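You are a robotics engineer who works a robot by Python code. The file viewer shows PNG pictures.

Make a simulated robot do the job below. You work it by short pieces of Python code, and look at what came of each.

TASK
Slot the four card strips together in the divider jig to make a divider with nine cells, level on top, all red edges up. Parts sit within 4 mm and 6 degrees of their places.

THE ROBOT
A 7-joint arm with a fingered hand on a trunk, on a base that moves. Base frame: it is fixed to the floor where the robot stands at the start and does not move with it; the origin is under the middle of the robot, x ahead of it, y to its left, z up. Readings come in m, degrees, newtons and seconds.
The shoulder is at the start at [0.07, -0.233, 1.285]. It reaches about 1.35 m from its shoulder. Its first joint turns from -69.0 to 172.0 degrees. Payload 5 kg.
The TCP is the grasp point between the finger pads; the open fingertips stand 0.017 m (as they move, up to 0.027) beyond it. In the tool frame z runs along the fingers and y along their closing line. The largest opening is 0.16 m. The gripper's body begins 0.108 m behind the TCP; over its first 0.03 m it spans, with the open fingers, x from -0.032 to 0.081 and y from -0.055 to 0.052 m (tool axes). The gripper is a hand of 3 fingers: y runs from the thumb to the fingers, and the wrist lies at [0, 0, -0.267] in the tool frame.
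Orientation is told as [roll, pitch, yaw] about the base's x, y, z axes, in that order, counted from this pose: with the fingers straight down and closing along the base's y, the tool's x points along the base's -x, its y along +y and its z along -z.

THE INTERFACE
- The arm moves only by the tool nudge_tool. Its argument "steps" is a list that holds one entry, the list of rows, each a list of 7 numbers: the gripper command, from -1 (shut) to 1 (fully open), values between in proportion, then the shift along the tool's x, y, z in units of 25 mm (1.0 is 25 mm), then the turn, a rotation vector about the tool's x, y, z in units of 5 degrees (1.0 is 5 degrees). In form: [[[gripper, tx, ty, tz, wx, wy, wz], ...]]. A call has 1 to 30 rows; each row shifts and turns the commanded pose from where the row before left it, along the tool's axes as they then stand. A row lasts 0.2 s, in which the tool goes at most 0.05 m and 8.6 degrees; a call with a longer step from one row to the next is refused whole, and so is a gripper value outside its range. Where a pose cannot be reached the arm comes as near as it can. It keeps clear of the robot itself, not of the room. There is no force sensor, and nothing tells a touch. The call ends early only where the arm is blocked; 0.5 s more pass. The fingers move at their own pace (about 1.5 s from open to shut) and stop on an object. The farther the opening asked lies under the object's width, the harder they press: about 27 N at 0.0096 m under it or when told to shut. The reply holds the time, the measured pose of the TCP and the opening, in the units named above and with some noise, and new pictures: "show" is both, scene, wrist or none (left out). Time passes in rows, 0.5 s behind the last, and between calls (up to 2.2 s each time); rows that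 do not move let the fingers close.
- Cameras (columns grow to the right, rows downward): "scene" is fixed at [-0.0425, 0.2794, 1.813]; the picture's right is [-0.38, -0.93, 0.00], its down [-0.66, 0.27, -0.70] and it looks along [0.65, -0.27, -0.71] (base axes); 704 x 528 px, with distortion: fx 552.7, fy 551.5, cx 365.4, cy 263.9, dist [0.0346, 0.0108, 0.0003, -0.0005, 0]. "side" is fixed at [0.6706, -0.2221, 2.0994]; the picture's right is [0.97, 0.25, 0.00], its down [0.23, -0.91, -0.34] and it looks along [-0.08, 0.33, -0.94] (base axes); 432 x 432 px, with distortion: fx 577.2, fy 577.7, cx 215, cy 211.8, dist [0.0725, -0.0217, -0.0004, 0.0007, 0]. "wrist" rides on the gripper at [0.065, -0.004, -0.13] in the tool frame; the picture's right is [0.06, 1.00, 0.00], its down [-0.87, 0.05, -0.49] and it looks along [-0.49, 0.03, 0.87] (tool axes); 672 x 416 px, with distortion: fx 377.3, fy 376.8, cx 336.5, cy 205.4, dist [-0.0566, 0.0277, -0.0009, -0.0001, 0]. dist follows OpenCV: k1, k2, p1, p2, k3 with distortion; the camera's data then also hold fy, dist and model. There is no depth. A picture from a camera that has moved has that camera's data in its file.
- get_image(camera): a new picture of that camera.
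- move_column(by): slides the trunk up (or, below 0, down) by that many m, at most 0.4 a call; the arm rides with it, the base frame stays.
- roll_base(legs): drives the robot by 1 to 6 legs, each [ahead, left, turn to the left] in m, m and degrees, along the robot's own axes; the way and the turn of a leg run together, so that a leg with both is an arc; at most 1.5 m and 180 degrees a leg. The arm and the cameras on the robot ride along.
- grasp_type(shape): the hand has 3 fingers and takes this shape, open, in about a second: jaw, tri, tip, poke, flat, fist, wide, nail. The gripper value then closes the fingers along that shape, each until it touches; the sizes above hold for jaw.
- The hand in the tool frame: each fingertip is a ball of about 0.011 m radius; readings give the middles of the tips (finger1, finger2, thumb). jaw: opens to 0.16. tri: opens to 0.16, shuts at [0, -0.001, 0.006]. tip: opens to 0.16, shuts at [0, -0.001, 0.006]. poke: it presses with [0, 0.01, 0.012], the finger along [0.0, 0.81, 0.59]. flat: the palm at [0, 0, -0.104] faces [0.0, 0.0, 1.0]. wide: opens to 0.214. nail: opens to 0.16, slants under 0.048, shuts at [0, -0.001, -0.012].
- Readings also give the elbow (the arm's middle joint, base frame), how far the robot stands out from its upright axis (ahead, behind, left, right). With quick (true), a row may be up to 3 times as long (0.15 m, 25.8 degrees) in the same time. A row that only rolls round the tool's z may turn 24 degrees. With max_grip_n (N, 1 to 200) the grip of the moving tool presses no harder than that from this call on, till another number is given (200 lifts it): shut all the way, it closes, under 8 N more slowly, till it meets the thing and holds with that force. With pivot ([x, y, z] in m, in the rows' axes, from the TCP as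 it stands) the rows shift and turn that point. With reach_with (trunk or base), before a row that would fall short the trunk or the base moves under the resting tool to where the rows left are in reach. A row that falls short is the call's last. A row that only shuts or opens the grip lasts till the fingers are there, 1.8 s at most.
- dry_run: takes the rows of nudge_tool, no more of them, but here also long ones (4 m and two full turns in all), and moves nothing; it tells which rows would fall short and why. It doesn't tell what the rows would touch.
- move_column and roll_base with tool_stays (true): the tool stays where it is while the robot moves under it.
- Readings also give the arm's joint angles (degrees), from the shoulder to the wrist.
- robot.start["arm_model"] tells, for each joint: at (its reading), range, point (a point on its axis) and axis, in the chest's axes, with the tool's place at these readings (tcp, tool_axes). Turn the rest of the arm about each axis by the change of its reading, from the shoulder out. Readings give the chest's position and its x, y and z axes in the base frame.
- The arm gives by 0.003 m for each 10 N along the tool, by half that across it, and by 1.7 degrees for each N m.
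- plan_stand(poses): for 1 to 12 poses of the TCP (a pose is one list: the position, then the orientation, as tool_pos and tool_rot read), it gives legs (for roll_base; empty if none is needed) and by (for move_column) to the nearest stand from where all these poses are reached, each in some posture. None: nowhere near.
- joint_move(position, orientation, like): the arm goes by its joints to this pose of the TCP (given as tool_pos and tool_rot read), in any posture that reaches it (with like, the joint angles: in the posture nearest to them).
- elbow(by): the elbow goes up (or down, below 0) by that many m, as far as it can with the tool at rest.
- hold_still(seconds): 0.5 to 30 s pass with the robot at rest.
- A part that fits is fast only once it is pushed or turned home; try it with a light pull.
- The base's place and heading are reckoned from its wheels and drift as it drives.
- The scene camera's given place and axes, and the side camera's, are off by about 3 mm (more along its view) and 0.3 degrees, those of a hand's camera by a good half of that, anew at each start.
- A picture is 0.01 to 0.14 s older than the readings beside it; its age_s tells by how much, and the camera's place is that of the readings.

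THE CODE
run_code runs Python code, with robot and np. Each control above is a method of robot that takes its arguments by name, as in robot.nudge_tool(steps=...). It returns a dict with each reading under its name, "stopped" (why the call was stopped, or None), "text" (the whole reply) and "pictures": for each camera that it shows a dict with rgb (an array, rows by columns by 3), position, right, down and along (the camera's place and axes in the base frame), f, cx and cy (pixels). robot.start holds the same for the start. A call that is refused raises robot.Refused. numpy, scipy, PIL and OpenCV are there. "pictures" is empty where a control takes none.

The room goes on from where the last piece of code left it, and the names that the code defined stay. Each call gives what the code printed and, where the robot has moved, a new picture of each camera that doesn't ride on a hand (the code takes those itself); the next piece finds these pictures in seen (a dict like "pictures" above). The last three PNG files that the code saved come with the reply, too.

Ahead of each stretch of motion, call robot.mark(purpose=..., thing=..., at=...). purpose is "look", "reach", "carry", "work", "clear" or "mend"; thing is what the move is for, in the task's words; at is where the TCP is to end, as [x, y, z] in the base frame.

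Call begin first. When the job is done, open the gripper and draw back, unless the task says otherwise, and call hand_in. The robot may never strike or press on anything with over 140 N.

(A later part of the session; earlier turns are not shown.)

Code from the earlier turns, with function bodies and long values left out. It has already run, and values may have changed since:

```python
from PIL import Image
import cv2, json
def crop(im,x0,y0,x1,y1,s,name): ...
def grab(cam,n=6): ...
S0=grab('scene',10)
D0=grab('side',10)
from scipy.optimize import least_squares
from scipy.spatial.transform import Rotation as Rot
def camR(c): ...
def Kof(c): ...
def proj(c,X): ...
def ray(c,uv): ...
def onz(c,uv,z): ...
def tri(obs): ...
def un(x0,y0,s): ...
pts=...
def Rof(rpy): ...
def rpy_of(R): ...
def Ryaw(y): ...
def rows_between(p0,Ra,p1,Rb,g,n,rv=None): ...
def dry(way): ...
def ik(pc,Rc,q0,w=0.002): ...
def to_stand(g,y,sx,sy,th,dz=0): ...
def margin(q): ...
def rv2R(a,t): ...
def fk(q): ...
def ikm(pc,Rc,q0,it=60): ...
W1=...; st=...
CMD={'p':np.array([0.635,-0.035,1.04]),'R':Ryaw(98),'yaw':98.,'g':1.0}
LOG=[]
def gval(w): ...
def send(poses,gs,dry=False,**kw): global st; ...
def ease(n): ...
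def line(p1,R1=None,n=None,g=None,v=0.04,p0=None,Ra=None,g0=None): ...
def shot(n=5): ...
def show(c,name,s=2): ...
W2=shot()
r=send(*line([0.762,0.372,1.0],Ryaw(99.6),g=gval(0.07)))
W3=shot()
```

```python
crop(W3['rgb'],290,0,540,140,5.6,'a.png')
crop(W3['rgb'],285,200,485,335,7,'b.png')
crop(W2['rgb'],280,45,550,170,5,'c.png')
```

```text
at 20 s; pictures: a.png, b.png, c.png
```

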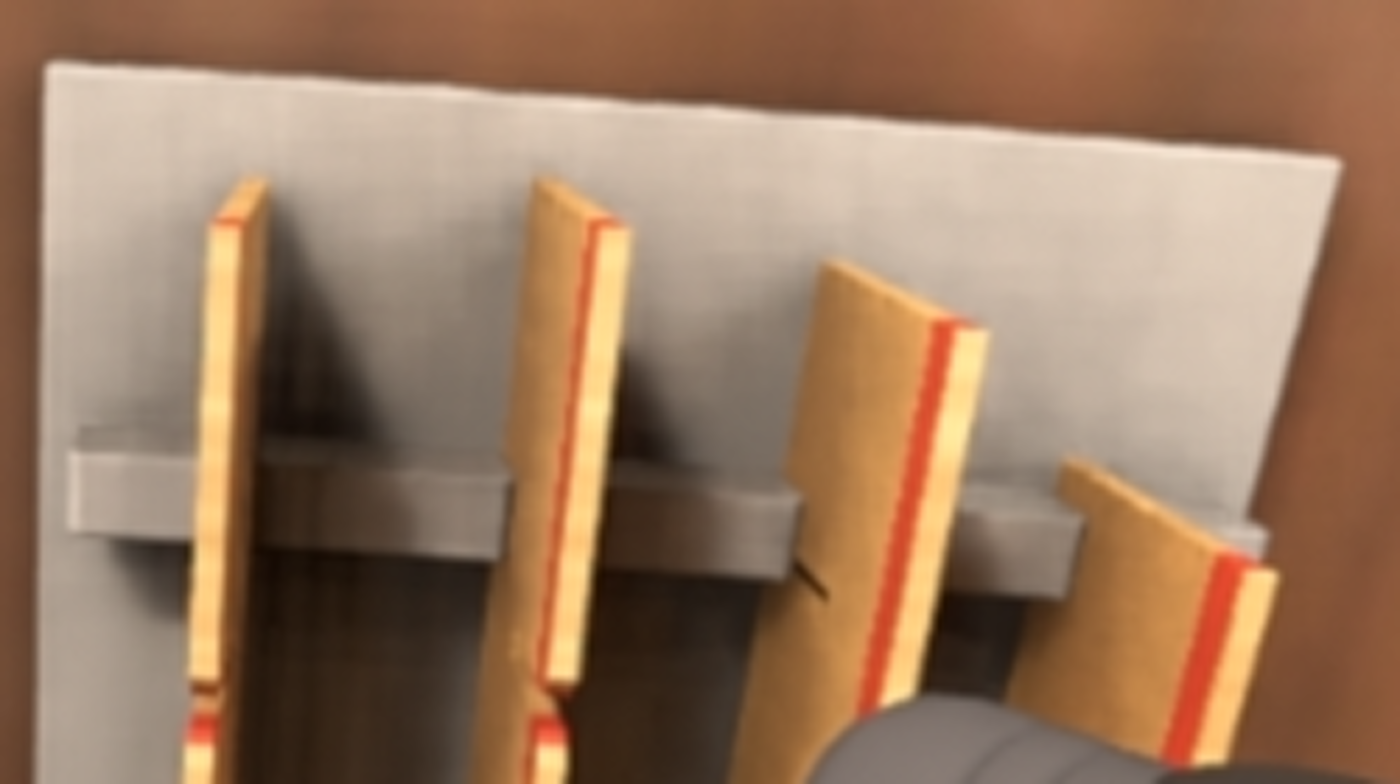

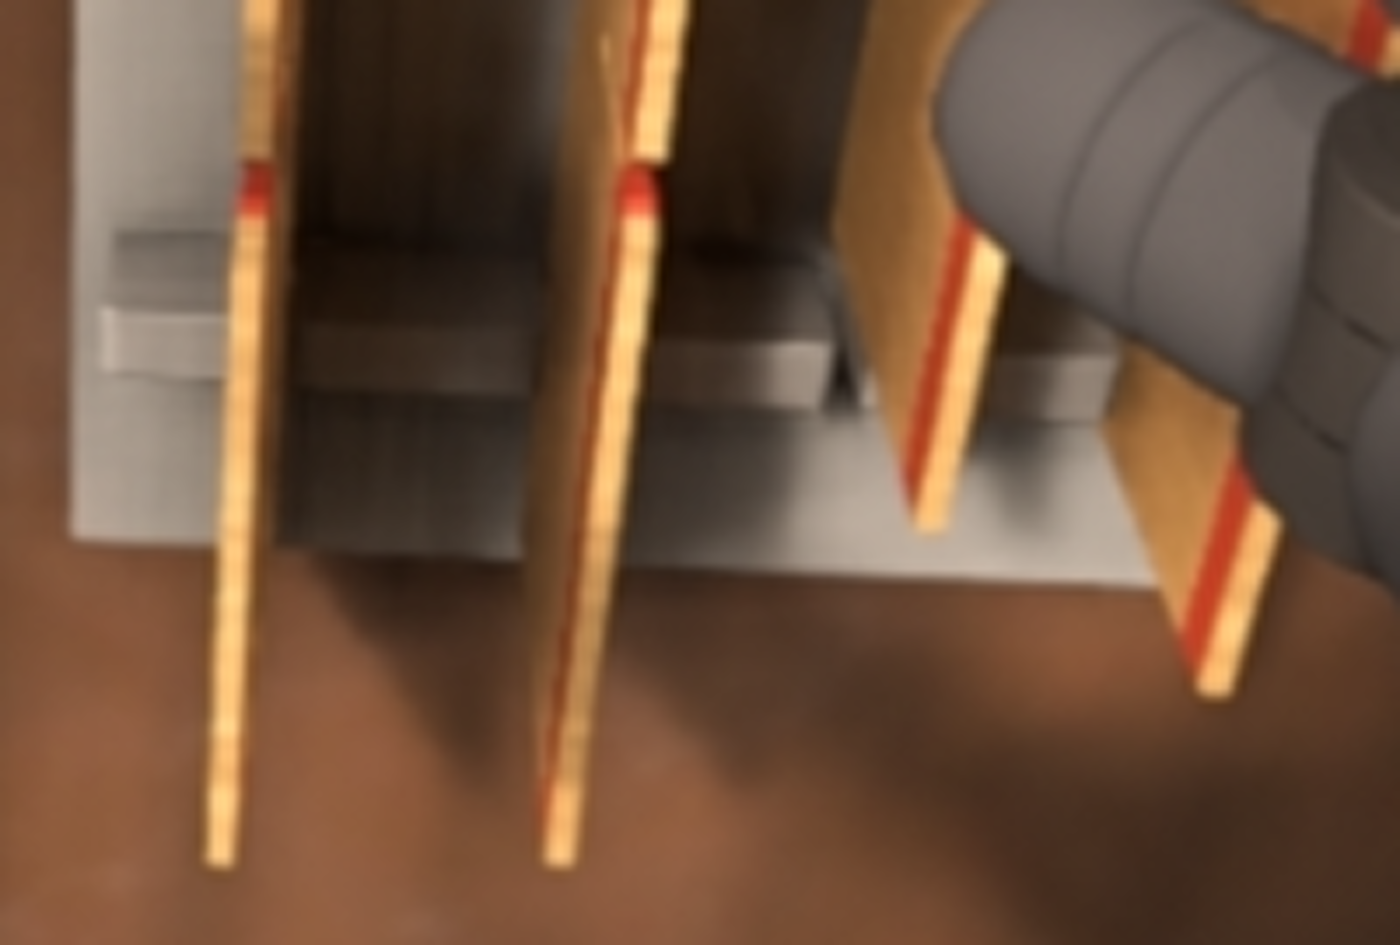

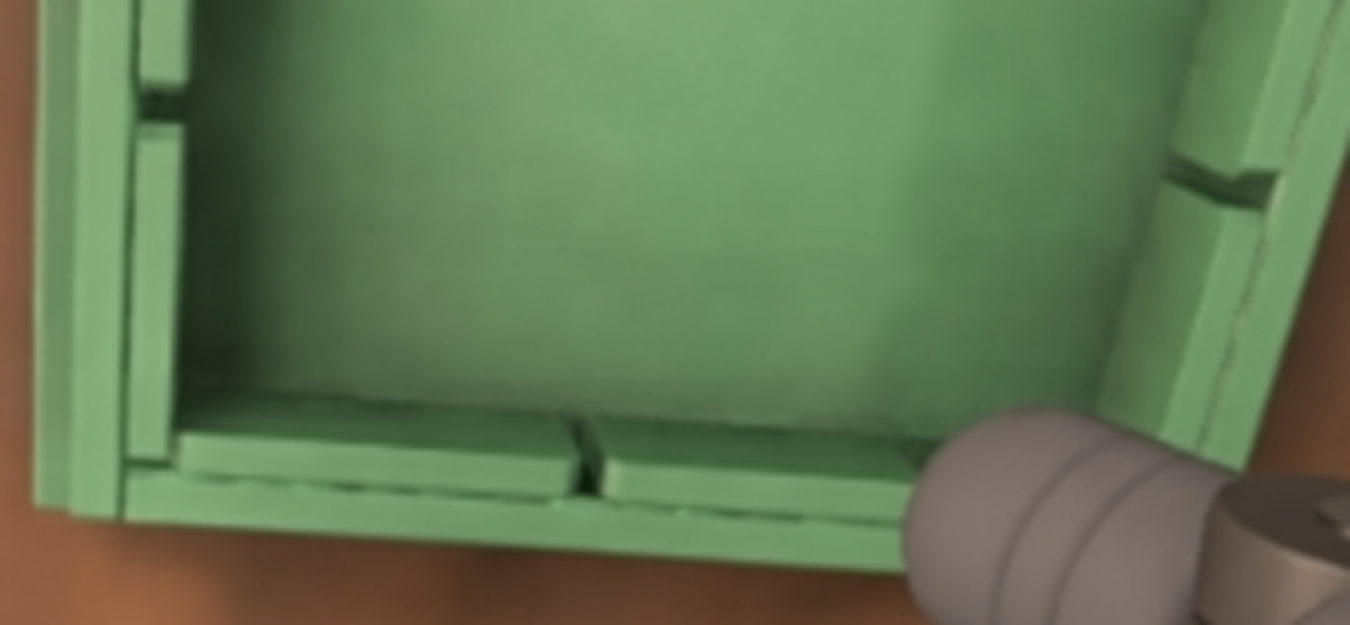

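```python
w1a=un(200,20,5); w1b=un(215,160,6); w1c=un(150,330,8); w2r=un(165,235,6); w2j=un(280,45,5); w3a=un(290,0,5.6); w3b=un(285,200,7)
# observations: (camera, object, function(params)->local point, pixel, sigma)
OBS=[]
def ob(c,o,expr,uv,s=0.4): OBS.append((c,o,compile(expr,'e','eval'),np.array(uv,float),s,expr))
# jig, W1 (image right = -u, down = +v)
for e,uv in [('(ao,-bo,0)',w1a(47,120)),('(-ao,-bo,0)',w1a(1246,189)),('(ab,-bb,-h)',w1a(30,42)),('(-ab,-bb,-h)',w1a(1269,115)),
 ('(am,-bo,0)',w1a(93,122)),('(-am,-bo,0)',w1a(1196,186)),('(am,-bm,0)',w1a(101,180)),('(-am,-bm,0)',w1a(1187,238)),
 ('(u2,-bm,0)',w1a(573,203)),('(u1,-bm,0)',w1a(930,224)),('(u2,-bi,0)',w1a(572,248)),('(u1,-bi,0)',w1a(925,269)),
 ('(ao,bo,0)',w1b(113,787)),('(-ao,bo,0)',w1b(1134,831)),('(am,bo,0)',w1b(155,789)),('(-am,bo,0)',w1b(1090,829)),
 ('(u2,bm,0)',w1b(564,769)),('(u1,bm,0)',w1b(873,781)),('(u2,bi,-h)',w1b(573,660)),('(u1,bi,-h)',w1b(870,672)),
 ('((am+ai)/2,v1,0)',w1b(117,84)),('((am+ai)/2,v2,0)',w1b(153,501)),('(-(am+ai)/2,v1,0)',w1b(1187,138)),('(-(am+ai)/2,v2,0)',w1b(1115,546))]: ob('W1','J',e,uv)
for e,uv in [('(ao,bo,0)',w2j(70,517)),('(am,bo,0)',w2j(122,519)),('(ab,bb,-h)',w2j(33,505)),('(u2,bm,0)',w2j(586,498)),('(u2,bi,0)',w2j(590,458)),('(u2,bi,-h)',w2j(580,415)),
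 ('(am,v2,0)',w2j(137,108)),('(ai,v2,0)',w2j(187,110)),('(-am,v2,0)',w2j(1274,193)),('(-ai,v2,0)',w2j(1232,190)),('(-ai,v2,-h)',w2j(1168,168))]: ob('W2','J',e,uv)
mp={'jig slot +y a':'(u1,(bm+bi)/2,0)','jig slot +y b':'(u2,(bm+bi)/2,0)','jig slot -y a':'(u1,-(bm+bi)/2,0)','jig slot -y b':'(u2,-(bm+bi)/2,0)',
'jig slot -x a':'(-(am+ai)/2,v2,0)','jig slot -x b':'(-(am+ai)/2,v1,0)','jig slot +x a':'((am+ai)/2,v2,0)','jig slot +x b':'((am+ai)/2,v1,0)',
'jig top(-x,+y)':'(-ao,bo,0)','jig top(-x,-y)':'(-ao,-bo,0)','jig top(+x,-y)':'(ao,-bo,0)','jig top(+x,+y)':'(ao,bo,0)','jig base(-x,-y)':'(-ab,-bb,-h)','jig base(+x,+y)':'(ab,bb,-h)'}
for k,e in mp.items(): ob('S0','J',e,pts[k][0],0.5); ob('D0','J',e,pts[k][1],0.5)
# strips: local (0, along, z from top)
for o in('L2','L1'):
    for k,e in((' +y top','(0,LL/2,0)'),(' -y top','(0,-LL/2,0)'),(' slotA','(0,sA,0)'),(' slotB','(0,sB,0)')):
        ob('S0',o,e,pts[o+k][0],0.6); ob('D0',o,e,pts[o+k][1],0.6)
for o in('S2','S1'):
    for k,e in((' +y','(0,LS/2,0)'),(' -y','(0,-LS/2,0)')):
        ob('S0',o,e,pts[o+k][0],0.6); ob('D0',o,e,pts[o+k][1],0.6)
for o,e,uv in [('L2','(0,-LL/2,0)',w3a(227,227)),('L2','(0,-LL/2,-H)',w3a(258,177)),('L2','(0,LL/2,0)',w3b(221,868)),('L2','(0,sB-sw,0)',w3a(205,681)),('L2','(0,sB+sw,0)',w3a(201,741)),('L2','(0,sA-sw,0)',w3b(259,159)),('L2','(0,sA+sw,0)',w3b(253,216)),
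 ('L1','(0,-LL/2,0)',w3a(615,228)),('L1','(0,-LL/2,-H)',w3a(546,177)),('L1','(0,LL/2,0)',w3b(560,867)),('L1','(0,sB-sw,0)',w3a(565,683)),('L1','(0,sB+sw,0)',w3a(553,742)),('L1','(0,sA-sw,0)',w3b(651,161)),('L1','(0,sA+sw,0)',w3b(642,216)),
 ('S2','(0,-LS/2,0)',w3a(974,329)),('S2','(0,-LS/2,-H)',w3a(834,260)),('S2','(0,LS/2,0)',w3b(930,533)),('S1','(0,-LS/2,0)',w3a(1262,570)),('S1','(0,-LS/2,-H)',w3a(1076,457)),('S1','(0,LS/2,0)',w3b(1215,696)),
 ('K','(ka,-kb,0)',w3a(48,63)),('K','(-ka,-kb,0)',w3a(1342,159)),('K','(ka,kb,0)',w3b(72,540))]: ob('W3',o,e,uv)
for o,e,uv in [('L2','(0,-LL/2,0)',w2r(93,406)),('L2','(0,-LL/2,-H)',w2r(233,160)),('L2','(0,sB-sw,0)',w2r(136,632)),('L2','(0,sB+sw,0)',w2r(150,656)),('L2','(0,sA-sw,0)',w2r(204,920)),
 ('L1','(0,-LL/2,0)',w2r(353,403)),('L1','(0,-LL/2,-H)',w2r(441,158)),('L1','(0,sB-sw,0)',w2r(385,631)),('L1','(0,sB+sw,0)',w2r(393,654)),('L1','(0,sA-sw,0)',w2r(433,918)),
 ('S2','(0,-LS/2,0)',w2r(615,449)),('S2','(0,-LS/2,-H)',w2r(666,200)),('S1','(0,-LS/2,0)',w2r(860,563)),('S1','(0,-LS/2,-H)',w2r(880,308)),
 ('K','(ka,-kb,0)',w2r(70,95)),('K','(-ka,-kb,0)',w2r(1040,129)),('K','(-ka,kb,0)',w2r(990,980))]: ob('W2',o,e,uv)
for o,e,uv in [('L2','(0,-LL/2,-H)',w1c(228,162)),('L1','(0,-LL/2,-H)',w1c(441,160)),('S2','(0,-LS/2,-H)',w1c(677,196)),('S1','(0,-LS/2,-H)',w1c(910,288)),
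 ('L1','(0,-LL/2,0)',w1c(320,488)),('S2','(0,-LS/2,0)',w1c(585,525)),('S1','(0,-LS/2,0)',w1c(848,620)),('K','(-ka,-kb,0)',w1c(1058,132))]: ob('W1',o,e,uv,0.5)
for k,e in(('rack c(-x,+y)','(-ka,kb,0)'),('rack c(-x,-y)','(-ka,-kb,0)'),('rack c(+x,-y)','(ka,-kb,0)')):
    ob('S0','K',e,pts[k][0],0.6); ob('D0','K',e,pts[k][1],0.6)
DIM=dict(ao=.086,bo=.115,am=.078,bm=.107,ai=.072,bi=.101,ab=.094,bb=.123,h=.025,u1=-.042,u2=.01,v1=-.013,v2=.058,LL=.213,LS=.155,H=.06,sA=.013,sB=-.058,sw=.004,ka=.08,kb=.113)
OBJ={'J':[.629,.051,.89,8,0,0],'K':[.7,.42,.857,9.6,0,0],'L2':[.755,.432,.917,9.6,0,0],'L1':[.717,.424,.917,9.6,0,0],'S2':[.685,.396,.917,9.6,0,0],'S1':[.647,.411,.917,9.6,0,0]}
CAMS={'S0':S0,'D0':D0,'W1':W1,'W2':W2,'W3':W3}
def objR(o): return Rot.from_euler('ZYX',[o[3],o[4],o[5]],degrees=True).as_matrix()   # yaw, tilt about its y (long axis), pitch about its x
# nominal mount from the readings
ms=[(c['tR'].T@(c['position']-c['tp']),c['tR'].T@camR(c).T) for c in(W1,W2,W3)]
MP=np.mean([m[0] for m in ms],0); MR=Rot.from_matrix([m[1] for m in ms]).mean().as_matrix(); print(MP,[m[0] for m in ms],MR.T)
def mkcam(c,p,Rc): d=dict(c); d['position']=p; d['right'],d['down'],d['along']=Rc.T; return d
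def wcam(c,p,R,m=np.zeros(6)): return mkcam(c,p+R@(MP+m[:3]),R@Rot.from_rotvec(m[3:]).as_matrix()@MR)
def unpack(x):
    i=len(DIM); d=dict(zip(DIM,x[:i])); o={}
    for k in OBJ: o[k]=x[i:i+6]; i+=6
    m=x[i:i+6]; i+=6; cs={}; dl={}
    for k,c in CAMS.items():
        e=x[i:i+6]; i+=6; dl[k]=e; dR=Rot.from_rotvec(e[3:]).as_matrix()
        cs[k]=wcam(c,(c['tp']+c['cmd_p'])/2+e[:3],dR@c['tR'],m) if k[0]=='W' else mkcam(c,c['position']+e[:3],dR@camR(c).T)
    return d,o,m,cs,dl
def resid(x,det=False):
    d,o,m,cs,dl=unpack(x); Rs={k:objR(v) for k,v in o.items()}; out=[]; det_=[]
    for k in cs:
        L=[b for b in OBS if b[0]==k]
        X=np.array([o[b[1]][:3]+Rs[b[1]]@np.array(eval(b[2],{},d),float) for b in L])
        e=proj(cs[k],X)-np.array([b[3] for b in L]); out+=list((e/np.array([b[4] for b in L])[:,None]).ravel()); det_+=[(k,b[1],b[5],ee.round(2)) for b,ee in zip(L,e)]
    if det: return det_
    out+=list(m[:3]/.0018)+list(m[3:]/np.radians(.18))
    for k,e in dl.items(): out+=list(e[:3]/(.001 if k[0]=='W' else .006))+list(e[3:]/np.radians(.2 if k[0]=='W' else .4))
    for k,v in o.items(): out+=[v[4]/(0.02 if k in'JK' else 2),v[5]/0.05]
    return np.array(out)
x0=np.r_[list(DIM.values()),np.concatenate(list(OBJ.values())),np.zeros(6+6*len(CAMS))]
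sol=least_squares(resid,x0,x_scale='jac',loss='soft_l1',f_scale=1.5); d,o,m,cs,dl=unpack(sol.x)
print(sol.cost,len(sol.fun)); print({k:round(v*1e3,1) for k,v in d.items()})
for k,v in o.items(): print(k,v)
print('mount',m[:3]*1e3,np.degrees(m[3:]))
for k,e in dl.items(): print(k,(e[:3]*1e3).round(1),np.degrees(e[3:]).round(2), ((CAMS[k]['tp']-CAMS[k]['cmd_p'])*500).round(1) if k[0]=='W' else '')
for a in resid(sol.x,True):
    if np.abs(a[3]).max()>0.6: print(a)
```

```text
[ 0.0648 -0.004  -0.132 ] [array([ 0.065 , -0.0038, -0.1312]), array([ 0.0649, -0.0042, -0.1324]), array([ 0.0643, -0.0042, -0.1324])] [[ 0.062   0.9981  0.0001]
 [-0.8691  0.054  -0.4916]
 [-0.4907  0.0304  0.8708]]
60.26857663389818 330
{'ao': np.float64(86.7), 'bo': np.float64(116.6), 'am': np.float64(79.2), 'bm': np.float64(108.7), 'ai': np.float64(72.5), 'bi': np.float64(102.5), 'ab': np.float64(94.6), 'bb': np.float64(124.5), 'h': np.float64(21.8), 'u1': np.float64(-41.4), 'u2': np.float64(10.7), 'v1': np.float64(-14.6), 'v2': np.float64(57.5), 'LL': np.float64(216.9), 'LS': np.float64(157.0), 'H': np.float64(58.3), 'sA': np.float64(12.9), 'sB': np.float64(-59.1), 'sw': np.float64(3.3), 'ka': np.float64(80.0), 'kb': np.float64(115.0)}
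J [0.6302 0.0514 0.8842 8.069  0.001  0.0132]
K [ 0.7007  0.4229  0.848   9.561  -0.0014  0.005 ]
L2 [0.7561 0.4369 0.9082 9.5218 2.9431 0.0036]
L1 [ 0.718   0.4282  0.908  10.0495  0.0368  0.004 ]
S2 [ 0.686   0.3995  0.908   9.4742 -0.1793  0.0017]
S1 [ 0.6467  0.4148  0.9082  9.6882 -0.0877  0.0045]
mount [ 0.4339 -0.3087  0.3057] [0.0393 0.1744 0.0622]
S0 [-5.6  3.9  1.8] [-0.17 -0.03  0.28] 
D0 [0.3 1.2 1.5] [-0.22  0.04  0.02] 
W1 [0.1 0.5 1. ] [ 0.01 -0.1   0.04] [-0.1 -0.4  0.2]
W2 [ 0.3 -0.2 -0.6] [-0.13 -0.02  0.01] [ 0.5 -0.2 -1. ]
W3 [-0.3 -0.4 -0.3] [-0.05  0.05 -0.13] [-1.2  0.7 -0.2]
('S0', 'J', '(-(am+ai)/2,v2,0)', array([-0.72,  0.17]))
('S0', 'J', '(-(am+ai)/2,v1,0)', array([-0.7 ,  0.18]))
('S0', 'J', '(ao,bo,0)', array([-0.27, -0.72]))
('S0', 'J', '(ab,bb,-h)', array([-0.06, -1.33]))
('S0', 'L1', '(0,-LL/2,0)', array([ 0.04, -0.92]))
('D0', 'J', '(ab,bb,-h)', array([ 0.1 , -0.73]))
('W1', 'J', '(ao,-bo,0)', array([-0.72, -0.28]))
('W1', 'J', '(-am,-bm,0)', array([-0.25,  0.63]))
('W1', 'J', '(am,bo,0)', array([ 0.62, -0.33]))
('W1', 'J', '(-(am+ai)/2,v2,0)', array([0.66, 0.31]))
('W2', 'J', '(ab,bb,-h)', array([0.46, 1.28]))
('W2', 'J', '(u2,bi,-h)', array([-1.57, -0.19]))
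('W2', 'J', '(-ai,v2,-h)', array([-0.51, -1.03]))
('W2', 'L2', '(0,sB-sw,0)', array([ 0.73, -0.71]))
('W2', 'L1', '(0,sB-sw,0)', array([ 0.33, -0.72]))
('W3', 'L1', '(0,sB-sw,0)', array([-0.65,  0.06]))
at 20 s; pictures: none, as the robot has not moved
```

```python
for c in (W1,W2,W3):
    Rt=camR(c).T@MR.T
    print(((c['position']-Rt@MP-c['cmd_p'])*1e3).round(1), np.degrees(Rot.from_matrix(Rt@c['cmd_R'].T).as_rotvec()).round(2), '| tp',((c['tp']-c['cmd_p'])*1e3).round(1),np.degrees(Rot.from_matrix(c['tR']@c['cmd_R'].T).as_rotvec()).round(2))
c=robot.start['pictures']['wrist']; R_=Rof(robot.start['tool_rot']); print(R_.T@(c['position']-robot.start['tool_pos']), R_.T@camR(c).T)
DIM['hb']=0.025
OBS[:]=[(a,b,compile(f.replace('bb,-h)','bb,-hb)'),'e','eval'),d_,e_,f.replace('bb,-h)','bb,-hb)')) for a,b,c_,d_,e_,f in OBS]
def tool_from_cam(c):
    Rt=camR(c).T@MR.T; return c['position']-Rt@MP,Rt
def unpack(x):
    i=len(DIM); d=dict(zip(DIM,x[:i])); o={}
    for k in OBJ: o[k]=x[i:i+6]; i+=6
    m=x[i:i+6]; i+=6; cs={}; dl={}
    for k,c in CAMS.items():
        e=x[i:i+6]; i+=6; dl[k]=e; dR=Rot.from_rotvec(e[3:]).as_matrix()
        if k[0]=='W':
            p,R=tool_from_cam(c); cs[k]=wcam(c,p+e[:3],dR@R,m)
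        else: cs[k]=mkcam(c,c['position']+e[:3],dR@camR(c).T)
    return d,o,m,cs,dl
def solveBA():
    global sol,d,o,m,cs,dl
    x0=np.r_[list(DIM.values()),np.concatenate(list(OBJ.values())),np.zeros(6+6*len(CAMS))]
    sol=least_squares(resid,x0,x_scale='jac',loss='soft_l1',f_scale=1.5); d,o,m,cs,dl=unpack(sol.x)
    print(sol.cost,len(sol.fun)); print({k:float(round(v*1e3,1)) for k,v in d.items()})
    for k,v in o.items(): print(k,v)
    print('mount',m[:3]*1e3,np.degrees(m[3:]))
    for k,e in dl.items(): print(k,(e[:3]*1e3).round(1),np.degrees(e[3:]).round(2))
solveBA()
```

```text
[-0.5 -1.1 -0.3] [ 0.29  0.12 -0.24] | tp [-0.3 -0.8  0.5] [ 0.28  0.14 -0.3 ]
[ 1.2 -0.3 -1.5] [-0.18  0.16 -0.42] | tp [ 1.  -0.3 -1.9] [-0.23  0.17 -0.4 ]
[-2.4  1.7 -0.1] [0.02 0.14 0.06] | tp [-2.4  1.4 -0.4] [0.08 0.12 0.1 ]
[ 0.0646 -0.0034 -0.1325] [[ 0.0612 -0.869  -0.4911]
 [ 0.9981  0.0518  0.0326]
 [-0.0029 -0.4922  0.8705]]
52.98409704963926 330
{'ao': 86.9, 'bo': 116.8, 'am': 79.4, 'bm': 109.0, 'ai': 72.6, 'bi': 102.5, 'ab': 95.5, 'bb': 124.7, 'h': 20.9, 'u1': -41.5, 'u2': 10.7, 'v1': -14.6, 'v2': 57.6, 'LL': 217.3, 'LS': 157.3, 'H': 58.3, 'sA': 12.9, 'sB': -59.2, 'sw': 3.3, 'ka': 80.1, 'kb': 115.2, 'hb': 24.8}
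J [0.6299 0.0515 0.883  8.1774 0.0005 0.012 ]
K [ 0.7     0.4237  0.8471  9.6155 -0.0011  0.0067]
L2 [0.7555 0.4378 0.9074 9.5763 2.9633 0.0044]
L1 [ 0.7173  0.429   0.9073 10.1036  0.0513  0.0041]
S2 [ 0.6853  0.4003  0.9072  9.5271 -0.1721  0.0017]
S1 [ 0.6458  0.4156  0.9074  9.7398 -0.0814  0.0042]
mount [ 0.4017 -0.3801  0.4807] [0.0305 0.1505 0.0083]
S0 [-7.6  3.5  2.2] [-0.13 -0.04  0.31]
D0 [0.3 0.8 3.1] [-0.22  0.03  0.1 ]
W1 [0.4 0.8 1. ] [ 0.04 -0.08  0.02]
W2 [-0.6 -0.1 -0.4] [-0.17  0.01  0.06]
W3 [ 0.3 -0.8 -0.7] [-0.03  0.02 -0.09]
at 20 s; pictures: none, as the robot has not moved
```

```python
def W(k,loc): return o[k][:3]+objR(o[k])@np.array(loc,float)
tgt=W('L2',(0,-0.011,0)); print(tgt)
robot.mark(purpose="reach",thing="long card strip",at=(tgt+[0,0,-0.006]).tolist())
r=send(*line(tgt+[0,0,0.034],Ryaw(99.6),n=4,g=gval(0.015)))
W4=shot(); show(W4,'a.png')
def overlay(c,cam,segs,name,s=2,box=None,col=(0,255,255)):
    x0,y0,x1,y1=box or (0,0,c['rgb'].shape[1],c['rgb'].shape[0])
    im=cv2.resize(c['rgb'][y0:y1,x0:x1],None,fx=s,fy=s,interpolation=cv2.INTER_CUBIC).copy()
    for a,b in segs:
        X=np.linspace(a,b,24); z=(X-cam['position'])@cam['along']; X=X[z>0.6*np.linalg.norm(X-cam['position'],axis=1)]
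        if len(X)<2: continue
        uv=((proj(cam,X)-[x0,y0]+.5)*s-.5)*16
        cv2.polylines(im,[uv.round().astype(np.int32)],False,col,1,cv2.LINE_AA,4)
    Image.fromarray(im).save(name)
TH=0.0034
def strip_segs(p,R,L,slots=(),up=True):
    f=lambda *l:p+R@np.array(l,float); H=d['H']; t=TH/2; S=[]
    for s in(-t,t):
        S+=[(f(s,-L/2,0),f(s,L/2,0)),(f(s,-L/2,0),f(s,-L/2,-H)),(f(s,L/2,0),f(s,L/2,-H)),(f(s,-L/2,-H),f(s,L/2,-H))]
    S+=[(f(-t,y,0),f(t,y,0)) for y in(-L/2,L/2)]
    for y in slots: S+=[(f(-t,y+e,0 if up else -H),f(t,y+e,0 if up else -H)) for e in(-d['sw'],d['sw'])]
    return S
def camof(c): p,R=tool_from_cam(c); return wcam(c,p,R,m)
segs=sum([strip_segs(o[k][:3],objR(o[k]),d['LL'] if k[0]=='L' else d['LS'],(d['sA'],d['sB']) if k[0]=='L' else ()) for k in('L2','L1','S2','S1')],[])
overlay(W4,camof(W4),segs,'b.png',3,(200,0,600,416))
```

```text
[0.7573 0.4269 0.9074]
t 21.0 stopped None pos [0.7565, 0.4249, 0.9436] rot [0.0, -0.1, 99.7] w 0.0168 | err mm [-0.8 -2.   2.2] deg [0.1  0.02 0.1 ]
  q [92.5, 2.3, -114.0, 80.4, -66.8, 6.1, -20.7] tips [[0.0146, 0.0174, 0.0062], [-0.0145, 0.017, 0.0061], [-0.0005, -0.0177, 0.0041]]
{"joints allow a turn about the tool's z of": [200.0, -170.0]}
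at 21 s; pictures: scene, side, a.png, b.png
```

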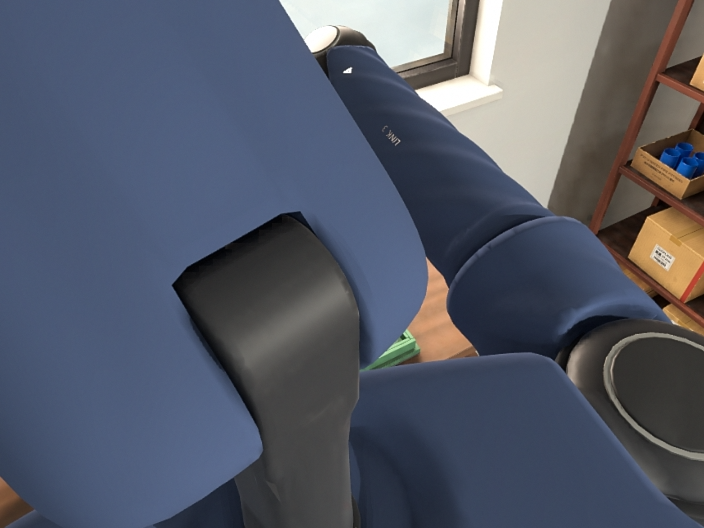

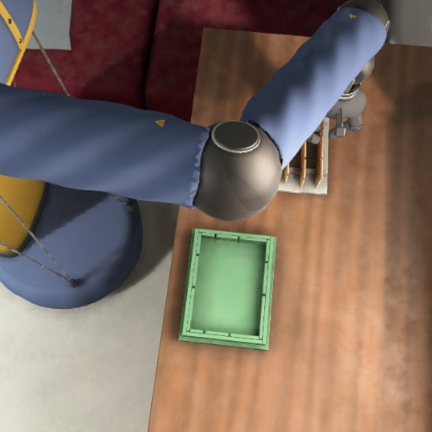

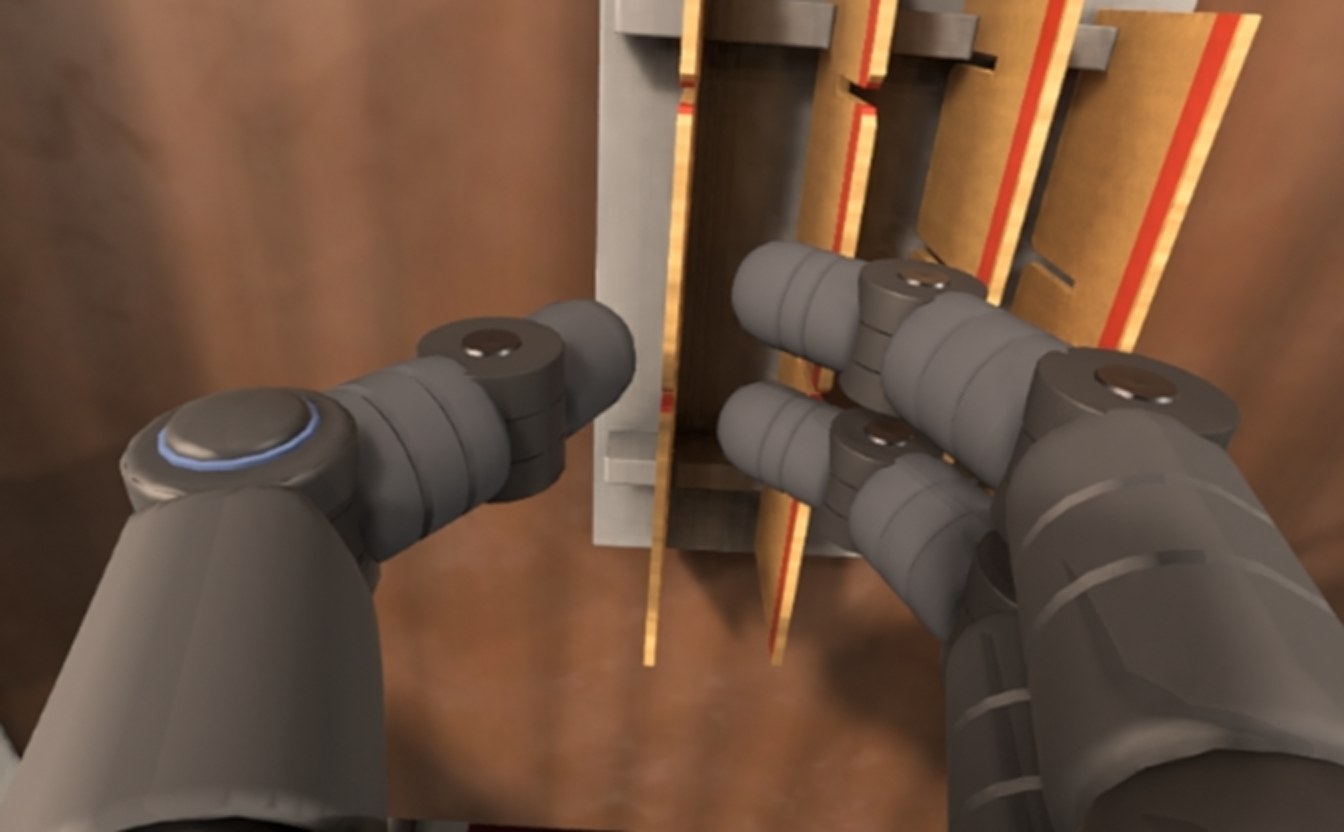

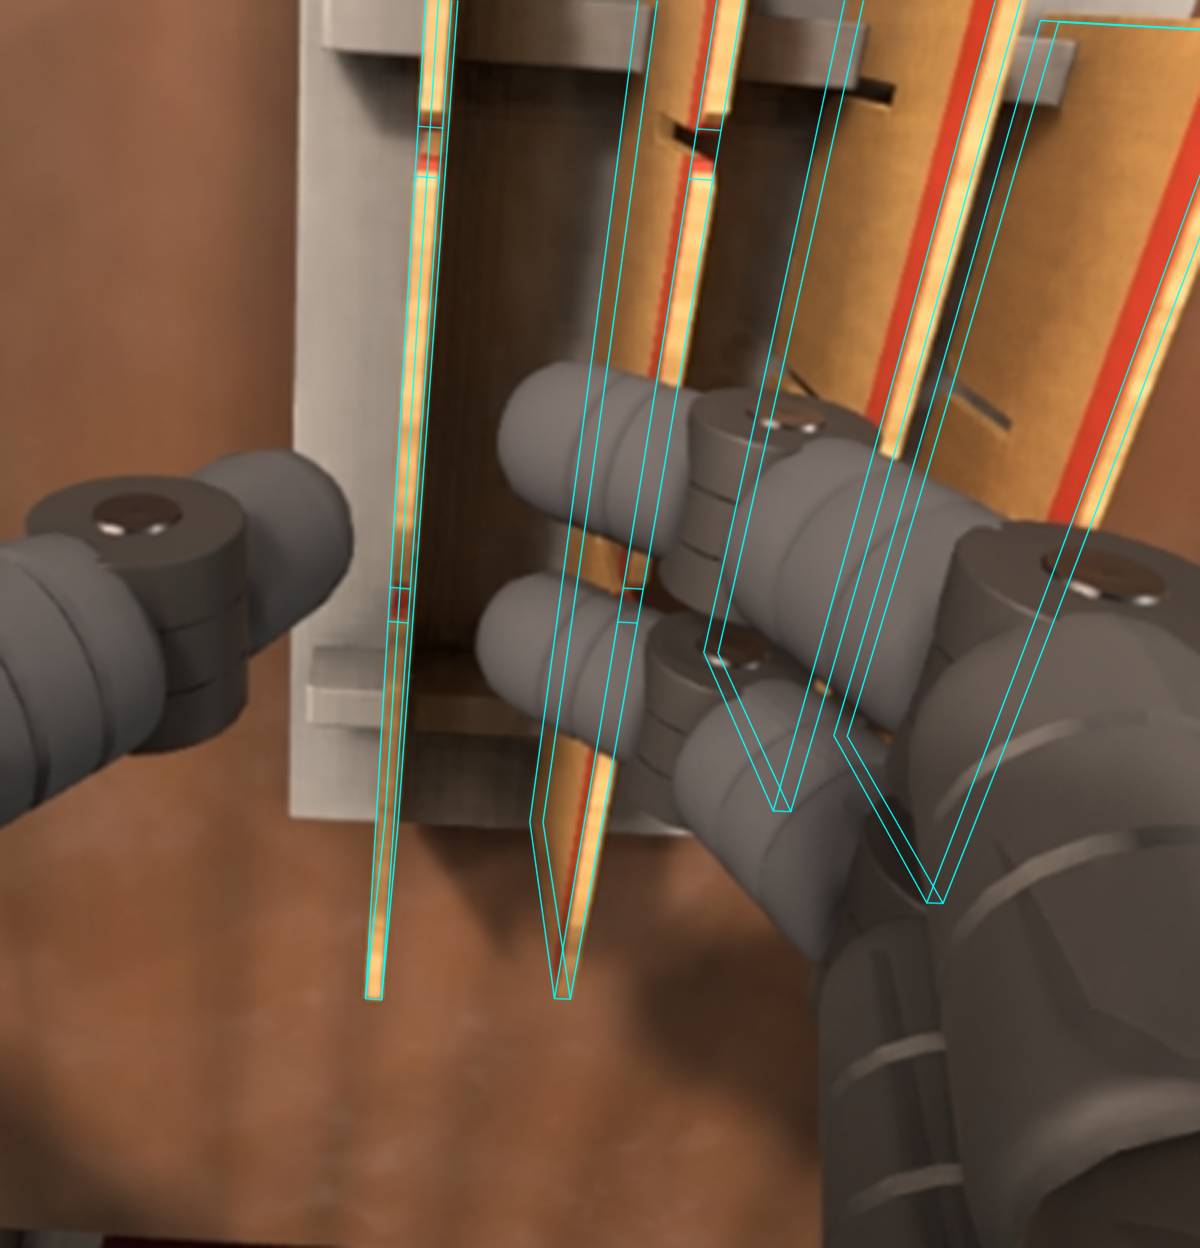

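```python
TC=wcam(W4,np.zeros(3),np.eye(3),m)
def onplane(c,uv,n,k):
    dd=ray(c,uv); n=np.array(n,float); t=(k-c['position']@n)/(dd@n); return c['position']+dd*t[:,None]
h2=un(0,0,2)
print('f1 cap',onplane(TC,[h2(925,276),h2(1137,382)],(1,0,0),0.027),'f2 cap',onplane(TC,[h2(888,432)],(1,0,0),-0.003),'thumb',onplane(TC,[h2(491,343)],(1,0,0),0.014))
print(proj(TC,st['fingertips'])*2+.5)
def circ(cam,p,r):
    v=p-cam['position']; v/=np.linalg.norm(v); a=np.cross(v,[0,1,0]); a/=np.linalg.norm(a); b=np.cross(v,a); t=np.linspace(0,2*np.pi,25); X=p+r*(np.outer(np.cos(t),a)+np.outer(np.sin(t),b)); return list(zip(X[:-1],X[1:]))
overlay(W4,TC,sum([circ(TC,np.array(p),0.011) for p in st['fingertips']],[]),'a.png',5,(230,100,490,270))
crop(W4['rgb'],320,0,640,160,4.4,'b.png')
```

```text
f1 cap [[ 0.027   0.0392 -0.0134]
 [ 0.027   0.0554 -0.0497]] f2 cap [[-0.003   0.0392 -0.0133]] thumb [[ 0.014  -0.0306 -0.0211]]
[[770.4078 296.4056]
 [751.5644 426.1131]
 [586.7746 361.3494]]
at 21 s; pictures: a.png, b.png
```

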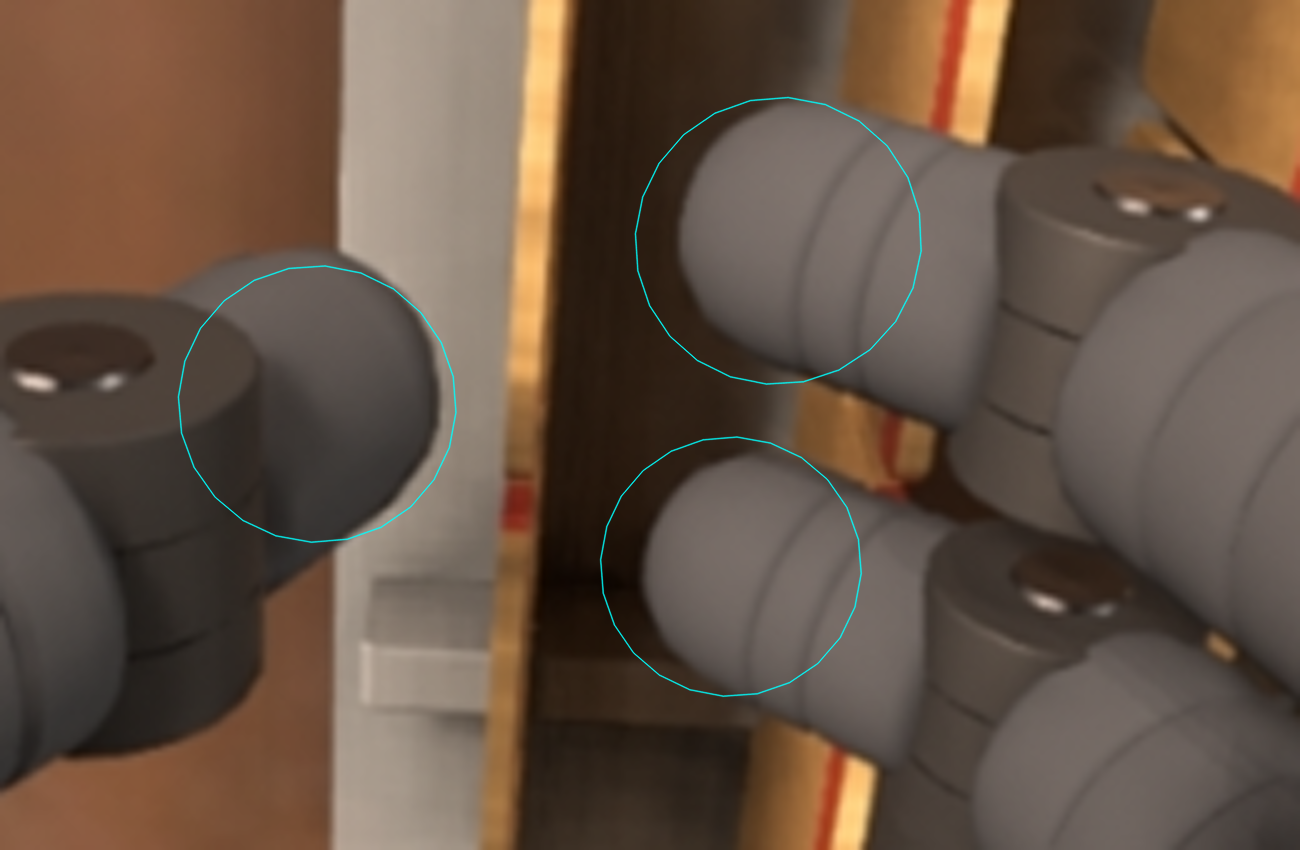

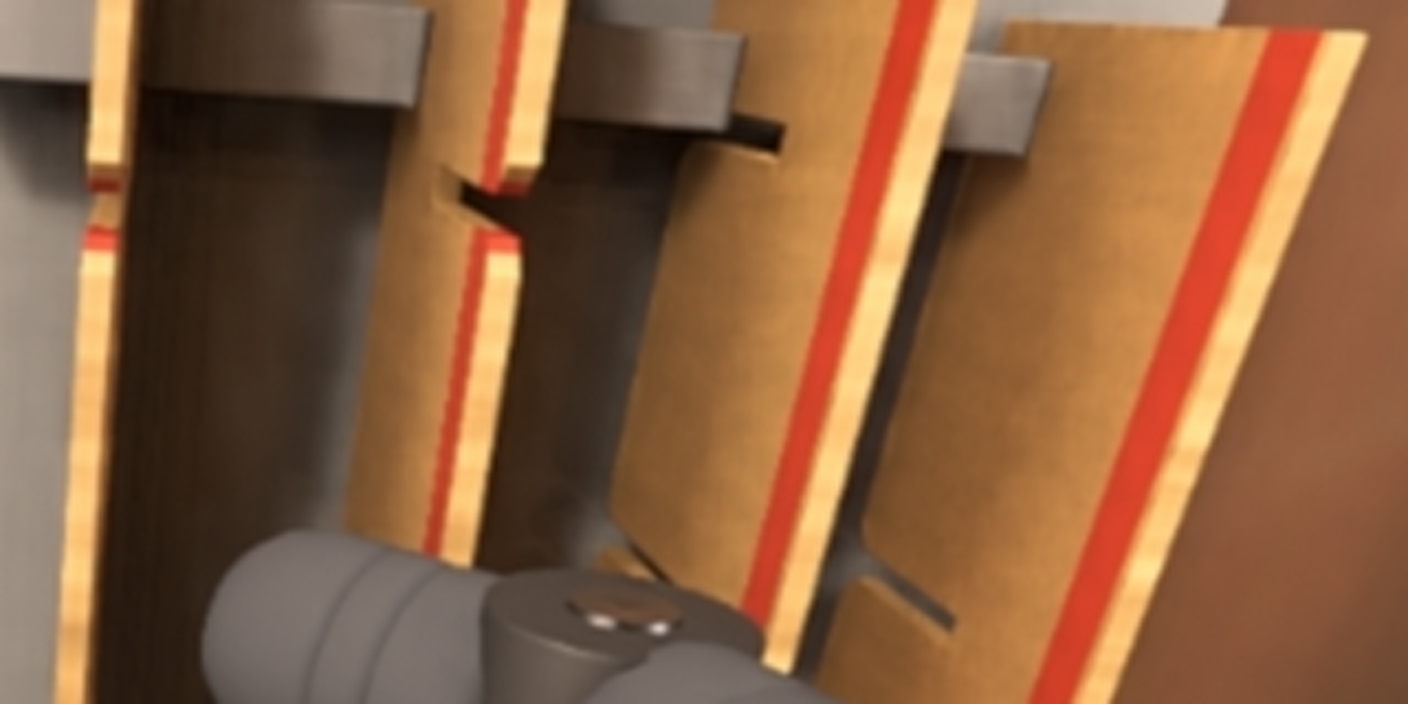

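```python
w4b=un(320,0,4.4); w4o=un(200,0,3)
CAMS['W4']=W4
for oo,e,uv in [('L2','(0,sB-sw,0)',w4b(105,161)),('L2','(0,sB+sw,0)',w4b(97,252)),('L1','(0,sB-sw,0)',w4b(523,164)),('L1','(0,sB+sw,0)',w4b(503,253)),('S1','(0,-LS/2,0)',w4b(1344,32)),
  ('L2','(0,LL/2,0)',w4o(374,998)),('L1','(0,LL/2,0)',w4o(563,998)),('K','(ka,kb,0)',w4o(290,816))]: ob('W4',oo,e,uv)
# the far ends of a slot's mouth were hidden or in shade in the earlier views: trust them less
OBS[:]=[(a,b,c_,d_,(1.0 if (a in('W2','W3') and 'sw' in f) else e_),f) for a,b,c_,d_,e_,f in OBS]
solveBA()
print('tcp now',tool_from_cam(W4)[0]+dl['W4'][:3])
for k in('S2','S1'):
    R_=objR(o[k]); n=R_[:,0]
    uv=[w4b(783,122),w4b(778,165)] if k=='S2' else [w4b(957,618),w4b(950,642)]
    print(k,(onplane(cs['W4'],uv,n,n@o[k][:3]+TH/2)-o[k][:3])@R_*1e3)
```

```text
53.975249432250756 352
{'ao': 86.7, 'bo': 116.6, 'am': 79.2, 'bm': 108.7, 'ai': 72.5, 'bi': 102.4, 'ab': 95.3, 'bb': 124.5, 'h': 20.9, 'u1': -41.4, 'u2': 10.6, 'v1': -14.6, 'v2': 57.4, 'LL': 216.9, 'LS': 156.9, 'H': 58.1, 'sA': 13.1, 'sB': -59.3, 'sw': 3.9, 'ka': 79.9, 'kb': 114.9, 'hb': 24.7}
J [0.63   0.0515 0.8841 8.1441 0.0002 0.0148]
K [ 0.7002  0.4229  0.8485  9.5903 -0.0009  0.0076]
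L2 [0.7555 0.437  0.9085 9.5927 3.0309 0.0021]
L1 [ 0.7175  0.4282  0.9085 10.0685  0.0259  0.005 ]
S2 [ 0.6855  0.3995  0.9084  9.5216 -0.1879  0.002 ]
S1 [ 0.6461  0.4149  0.9085  9.742  -0.115   0.0026]
mount [ 0.414  -0.3082  0.302 ] [0.0462 0.1089 0.0293]
S0 [-6.1  3.3  1.3] [-0.13 -0.05  0.28]
D0 [0.3 1.2 1.7] [-0.22  0.04  0.08]
W1 [0.5 0.9 1.2] [ 0.03 -0.08  0.01]
W2 [-0.5 -0.4 -0.1] [-0.16  0.    0.03]
W3 [ 0.3 -1.6 -0.3] [-0.02  0.04 -0.09]
W4 [-0.2  0.6 -0.6] [ 0.03 -0.02  0.01]
tcp now [0.7569 0.4245 0.9434]
S2 [[  1.7    -44.4575 -28.5186]
 [  1.7    -40.2599 -27.0856]]
S1 [[  1.7    -12.5105 -27.6497]
 [  1.7     -9.4248 -27.4638]]
at 21 s; pictures: none, as the robot has not moved
```

```python
tgt=W('L2',(0.0015,-0.011,-0.0065)); tgt[2]=0.9070; tgt+=np.array([0.0002,0.001,0])
robot.mark(purpose="reach",thing="long card strip",at=tgt.tolist())
r=send(*line(tgt,n=4,g=gval(0.0095)))
W5=shot(); 
def rack_segs(keys): return sum([strip_segs(o[k][:3],objR(o[k]),d['LL'] if k[0]=='L' else d['LS'],(d['sA'],d['sB']) if k[0]=='L' else ()) for k in keys],[])
show(W5,'a.png'); overlay(W5,camof(W5),rack_segs(('L2','L1')),'b.png',3,(200,0,600,416))
print((tool_from_cam(W5)[0]-o['L2'][:3])@objR(o['L2'])*1e3)
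```

```text
t 22.2 stopped None pos [0.7583, 0.4264, 0.9076] rot [0.0, -0.1, 99.7] w 0.0093 | err mm [-0.4 -1.   0.6] deg [0.1  0.02 0.1 ]
  q [90.1, 1.6, -115.1, 78.1, -65.3, 4.8, -21.9] tips [[0.0146, 0.0147, 0.0063], [-0.0148, 0.0147, 0.0058], [-0.0004, -0.0167, 0.0049]]
{"joints allow a turn about the tool's z of": [200.0, -170.0]}
[  0.6969 -12.0187  -0.2859]
at 22 s; pictures: scene, side, a.png, b.png
```

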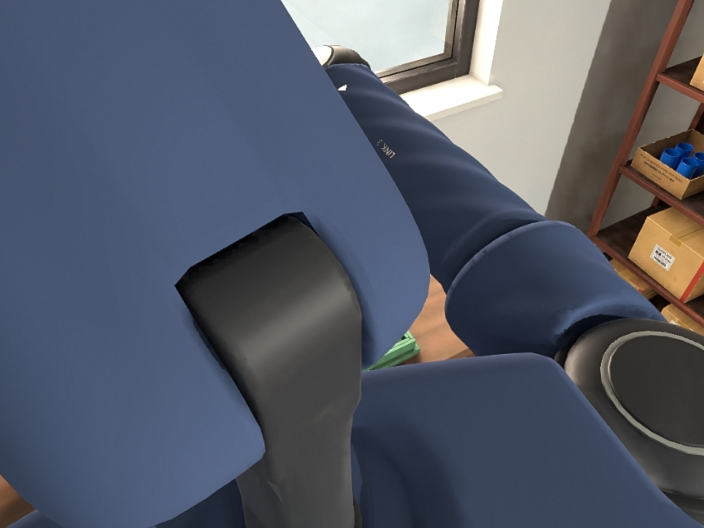

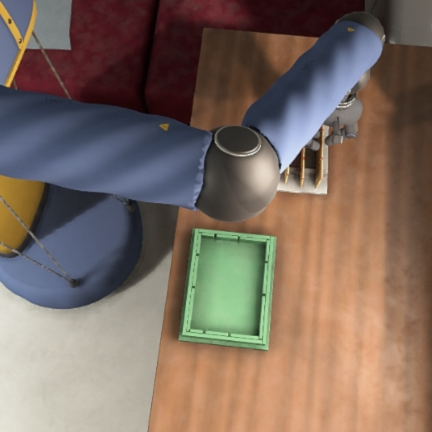

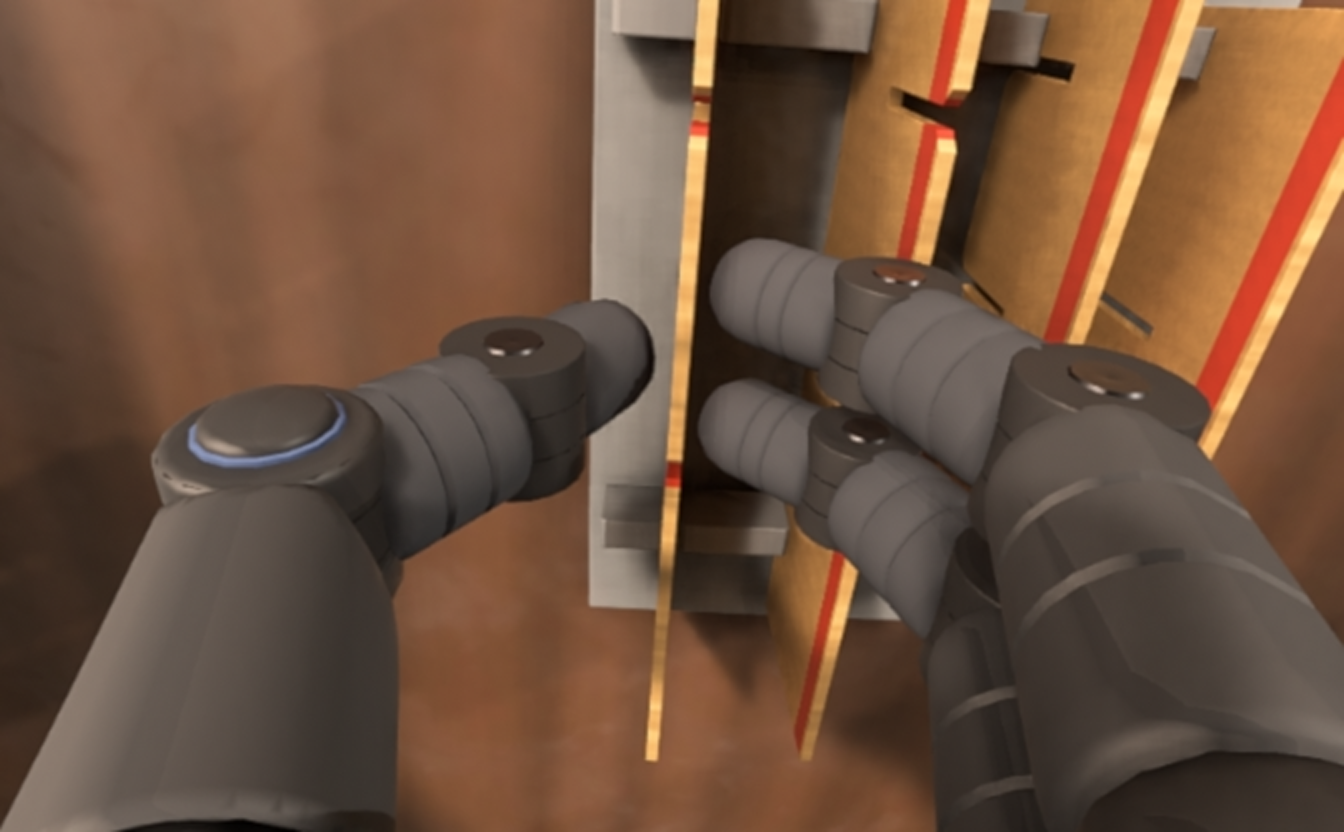

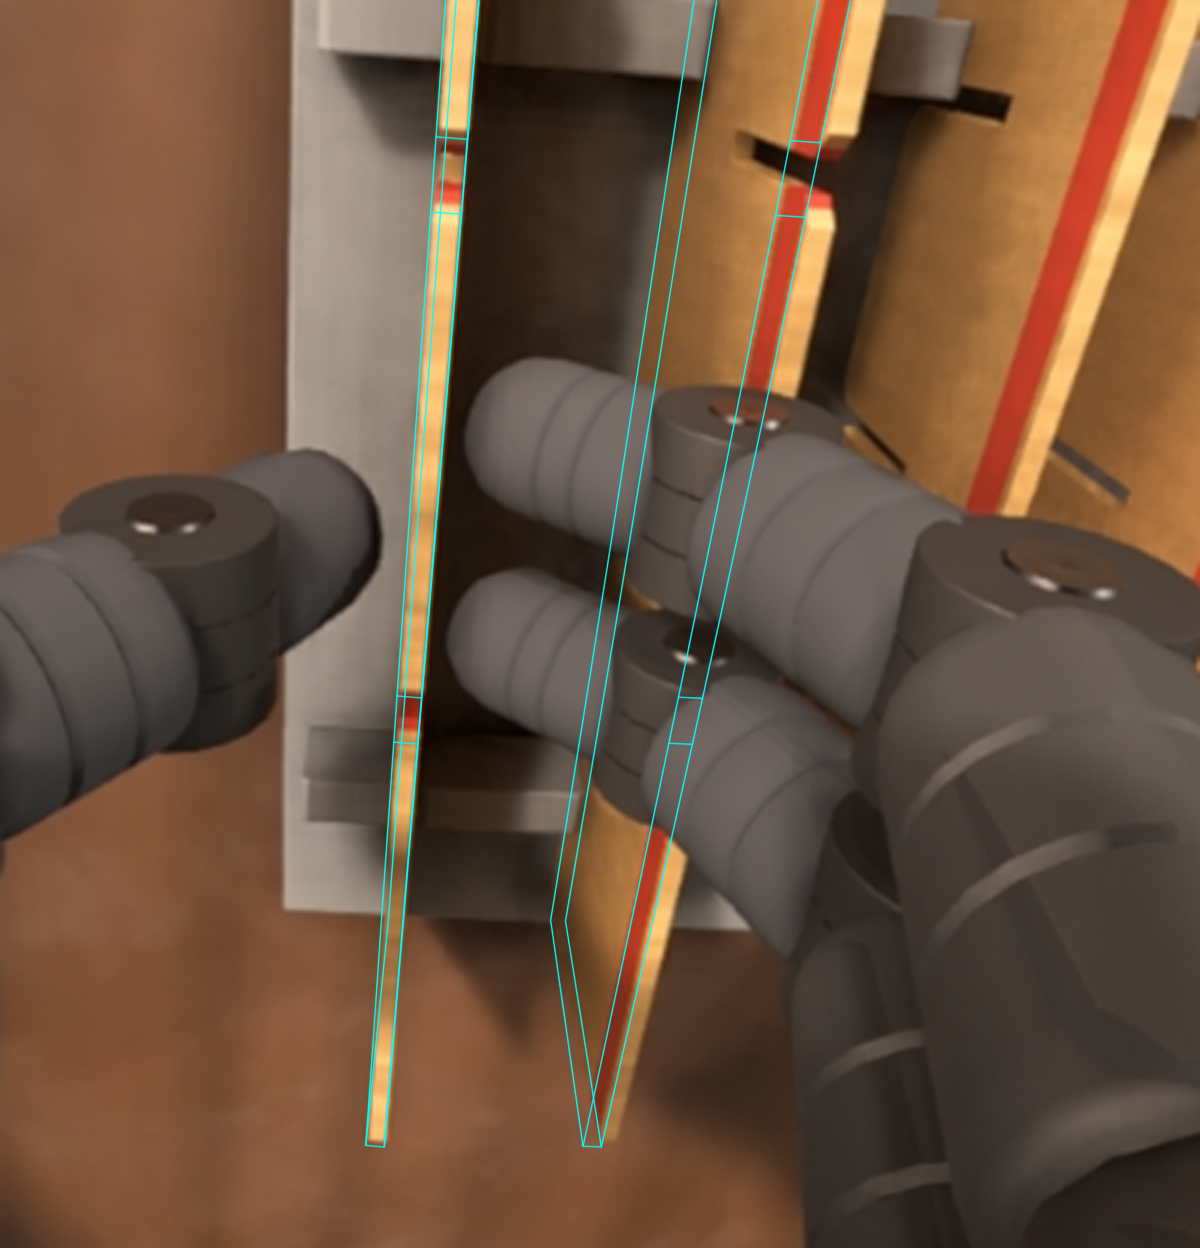

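```python
r=send([(CMD['p'],CMD['R'])],[-1.0],max_grip_n=20)
W6=shot(); show(W6,'a.png'); overlay(W6,camof(W6),rack_segs(('L2','L1')),'b.png',3,(200,0,600,416))
```

```text
t 23.1 stopped None pos [0.7579, 0.4266, 0.9074] rot [0.0, -0.1, 99.7] w 0.0 | err mm [-0.8 -0.8  0.4] deg [0.1  0.02 0.1 ]
  q [90.0, 1.6, -115.1, 78.1, -65.2, 4.7, -21.9] tips [[0.015, 0.0095, 0.0061], [-0.0149, 0.0099, 0.0062], [0.0005, -0.0102, 0.0043]]
{"joints allow a turn about the tool's z of": [200.0, -170.0]}
at 23 s; pictures: scene, side, a.png, b.png
```

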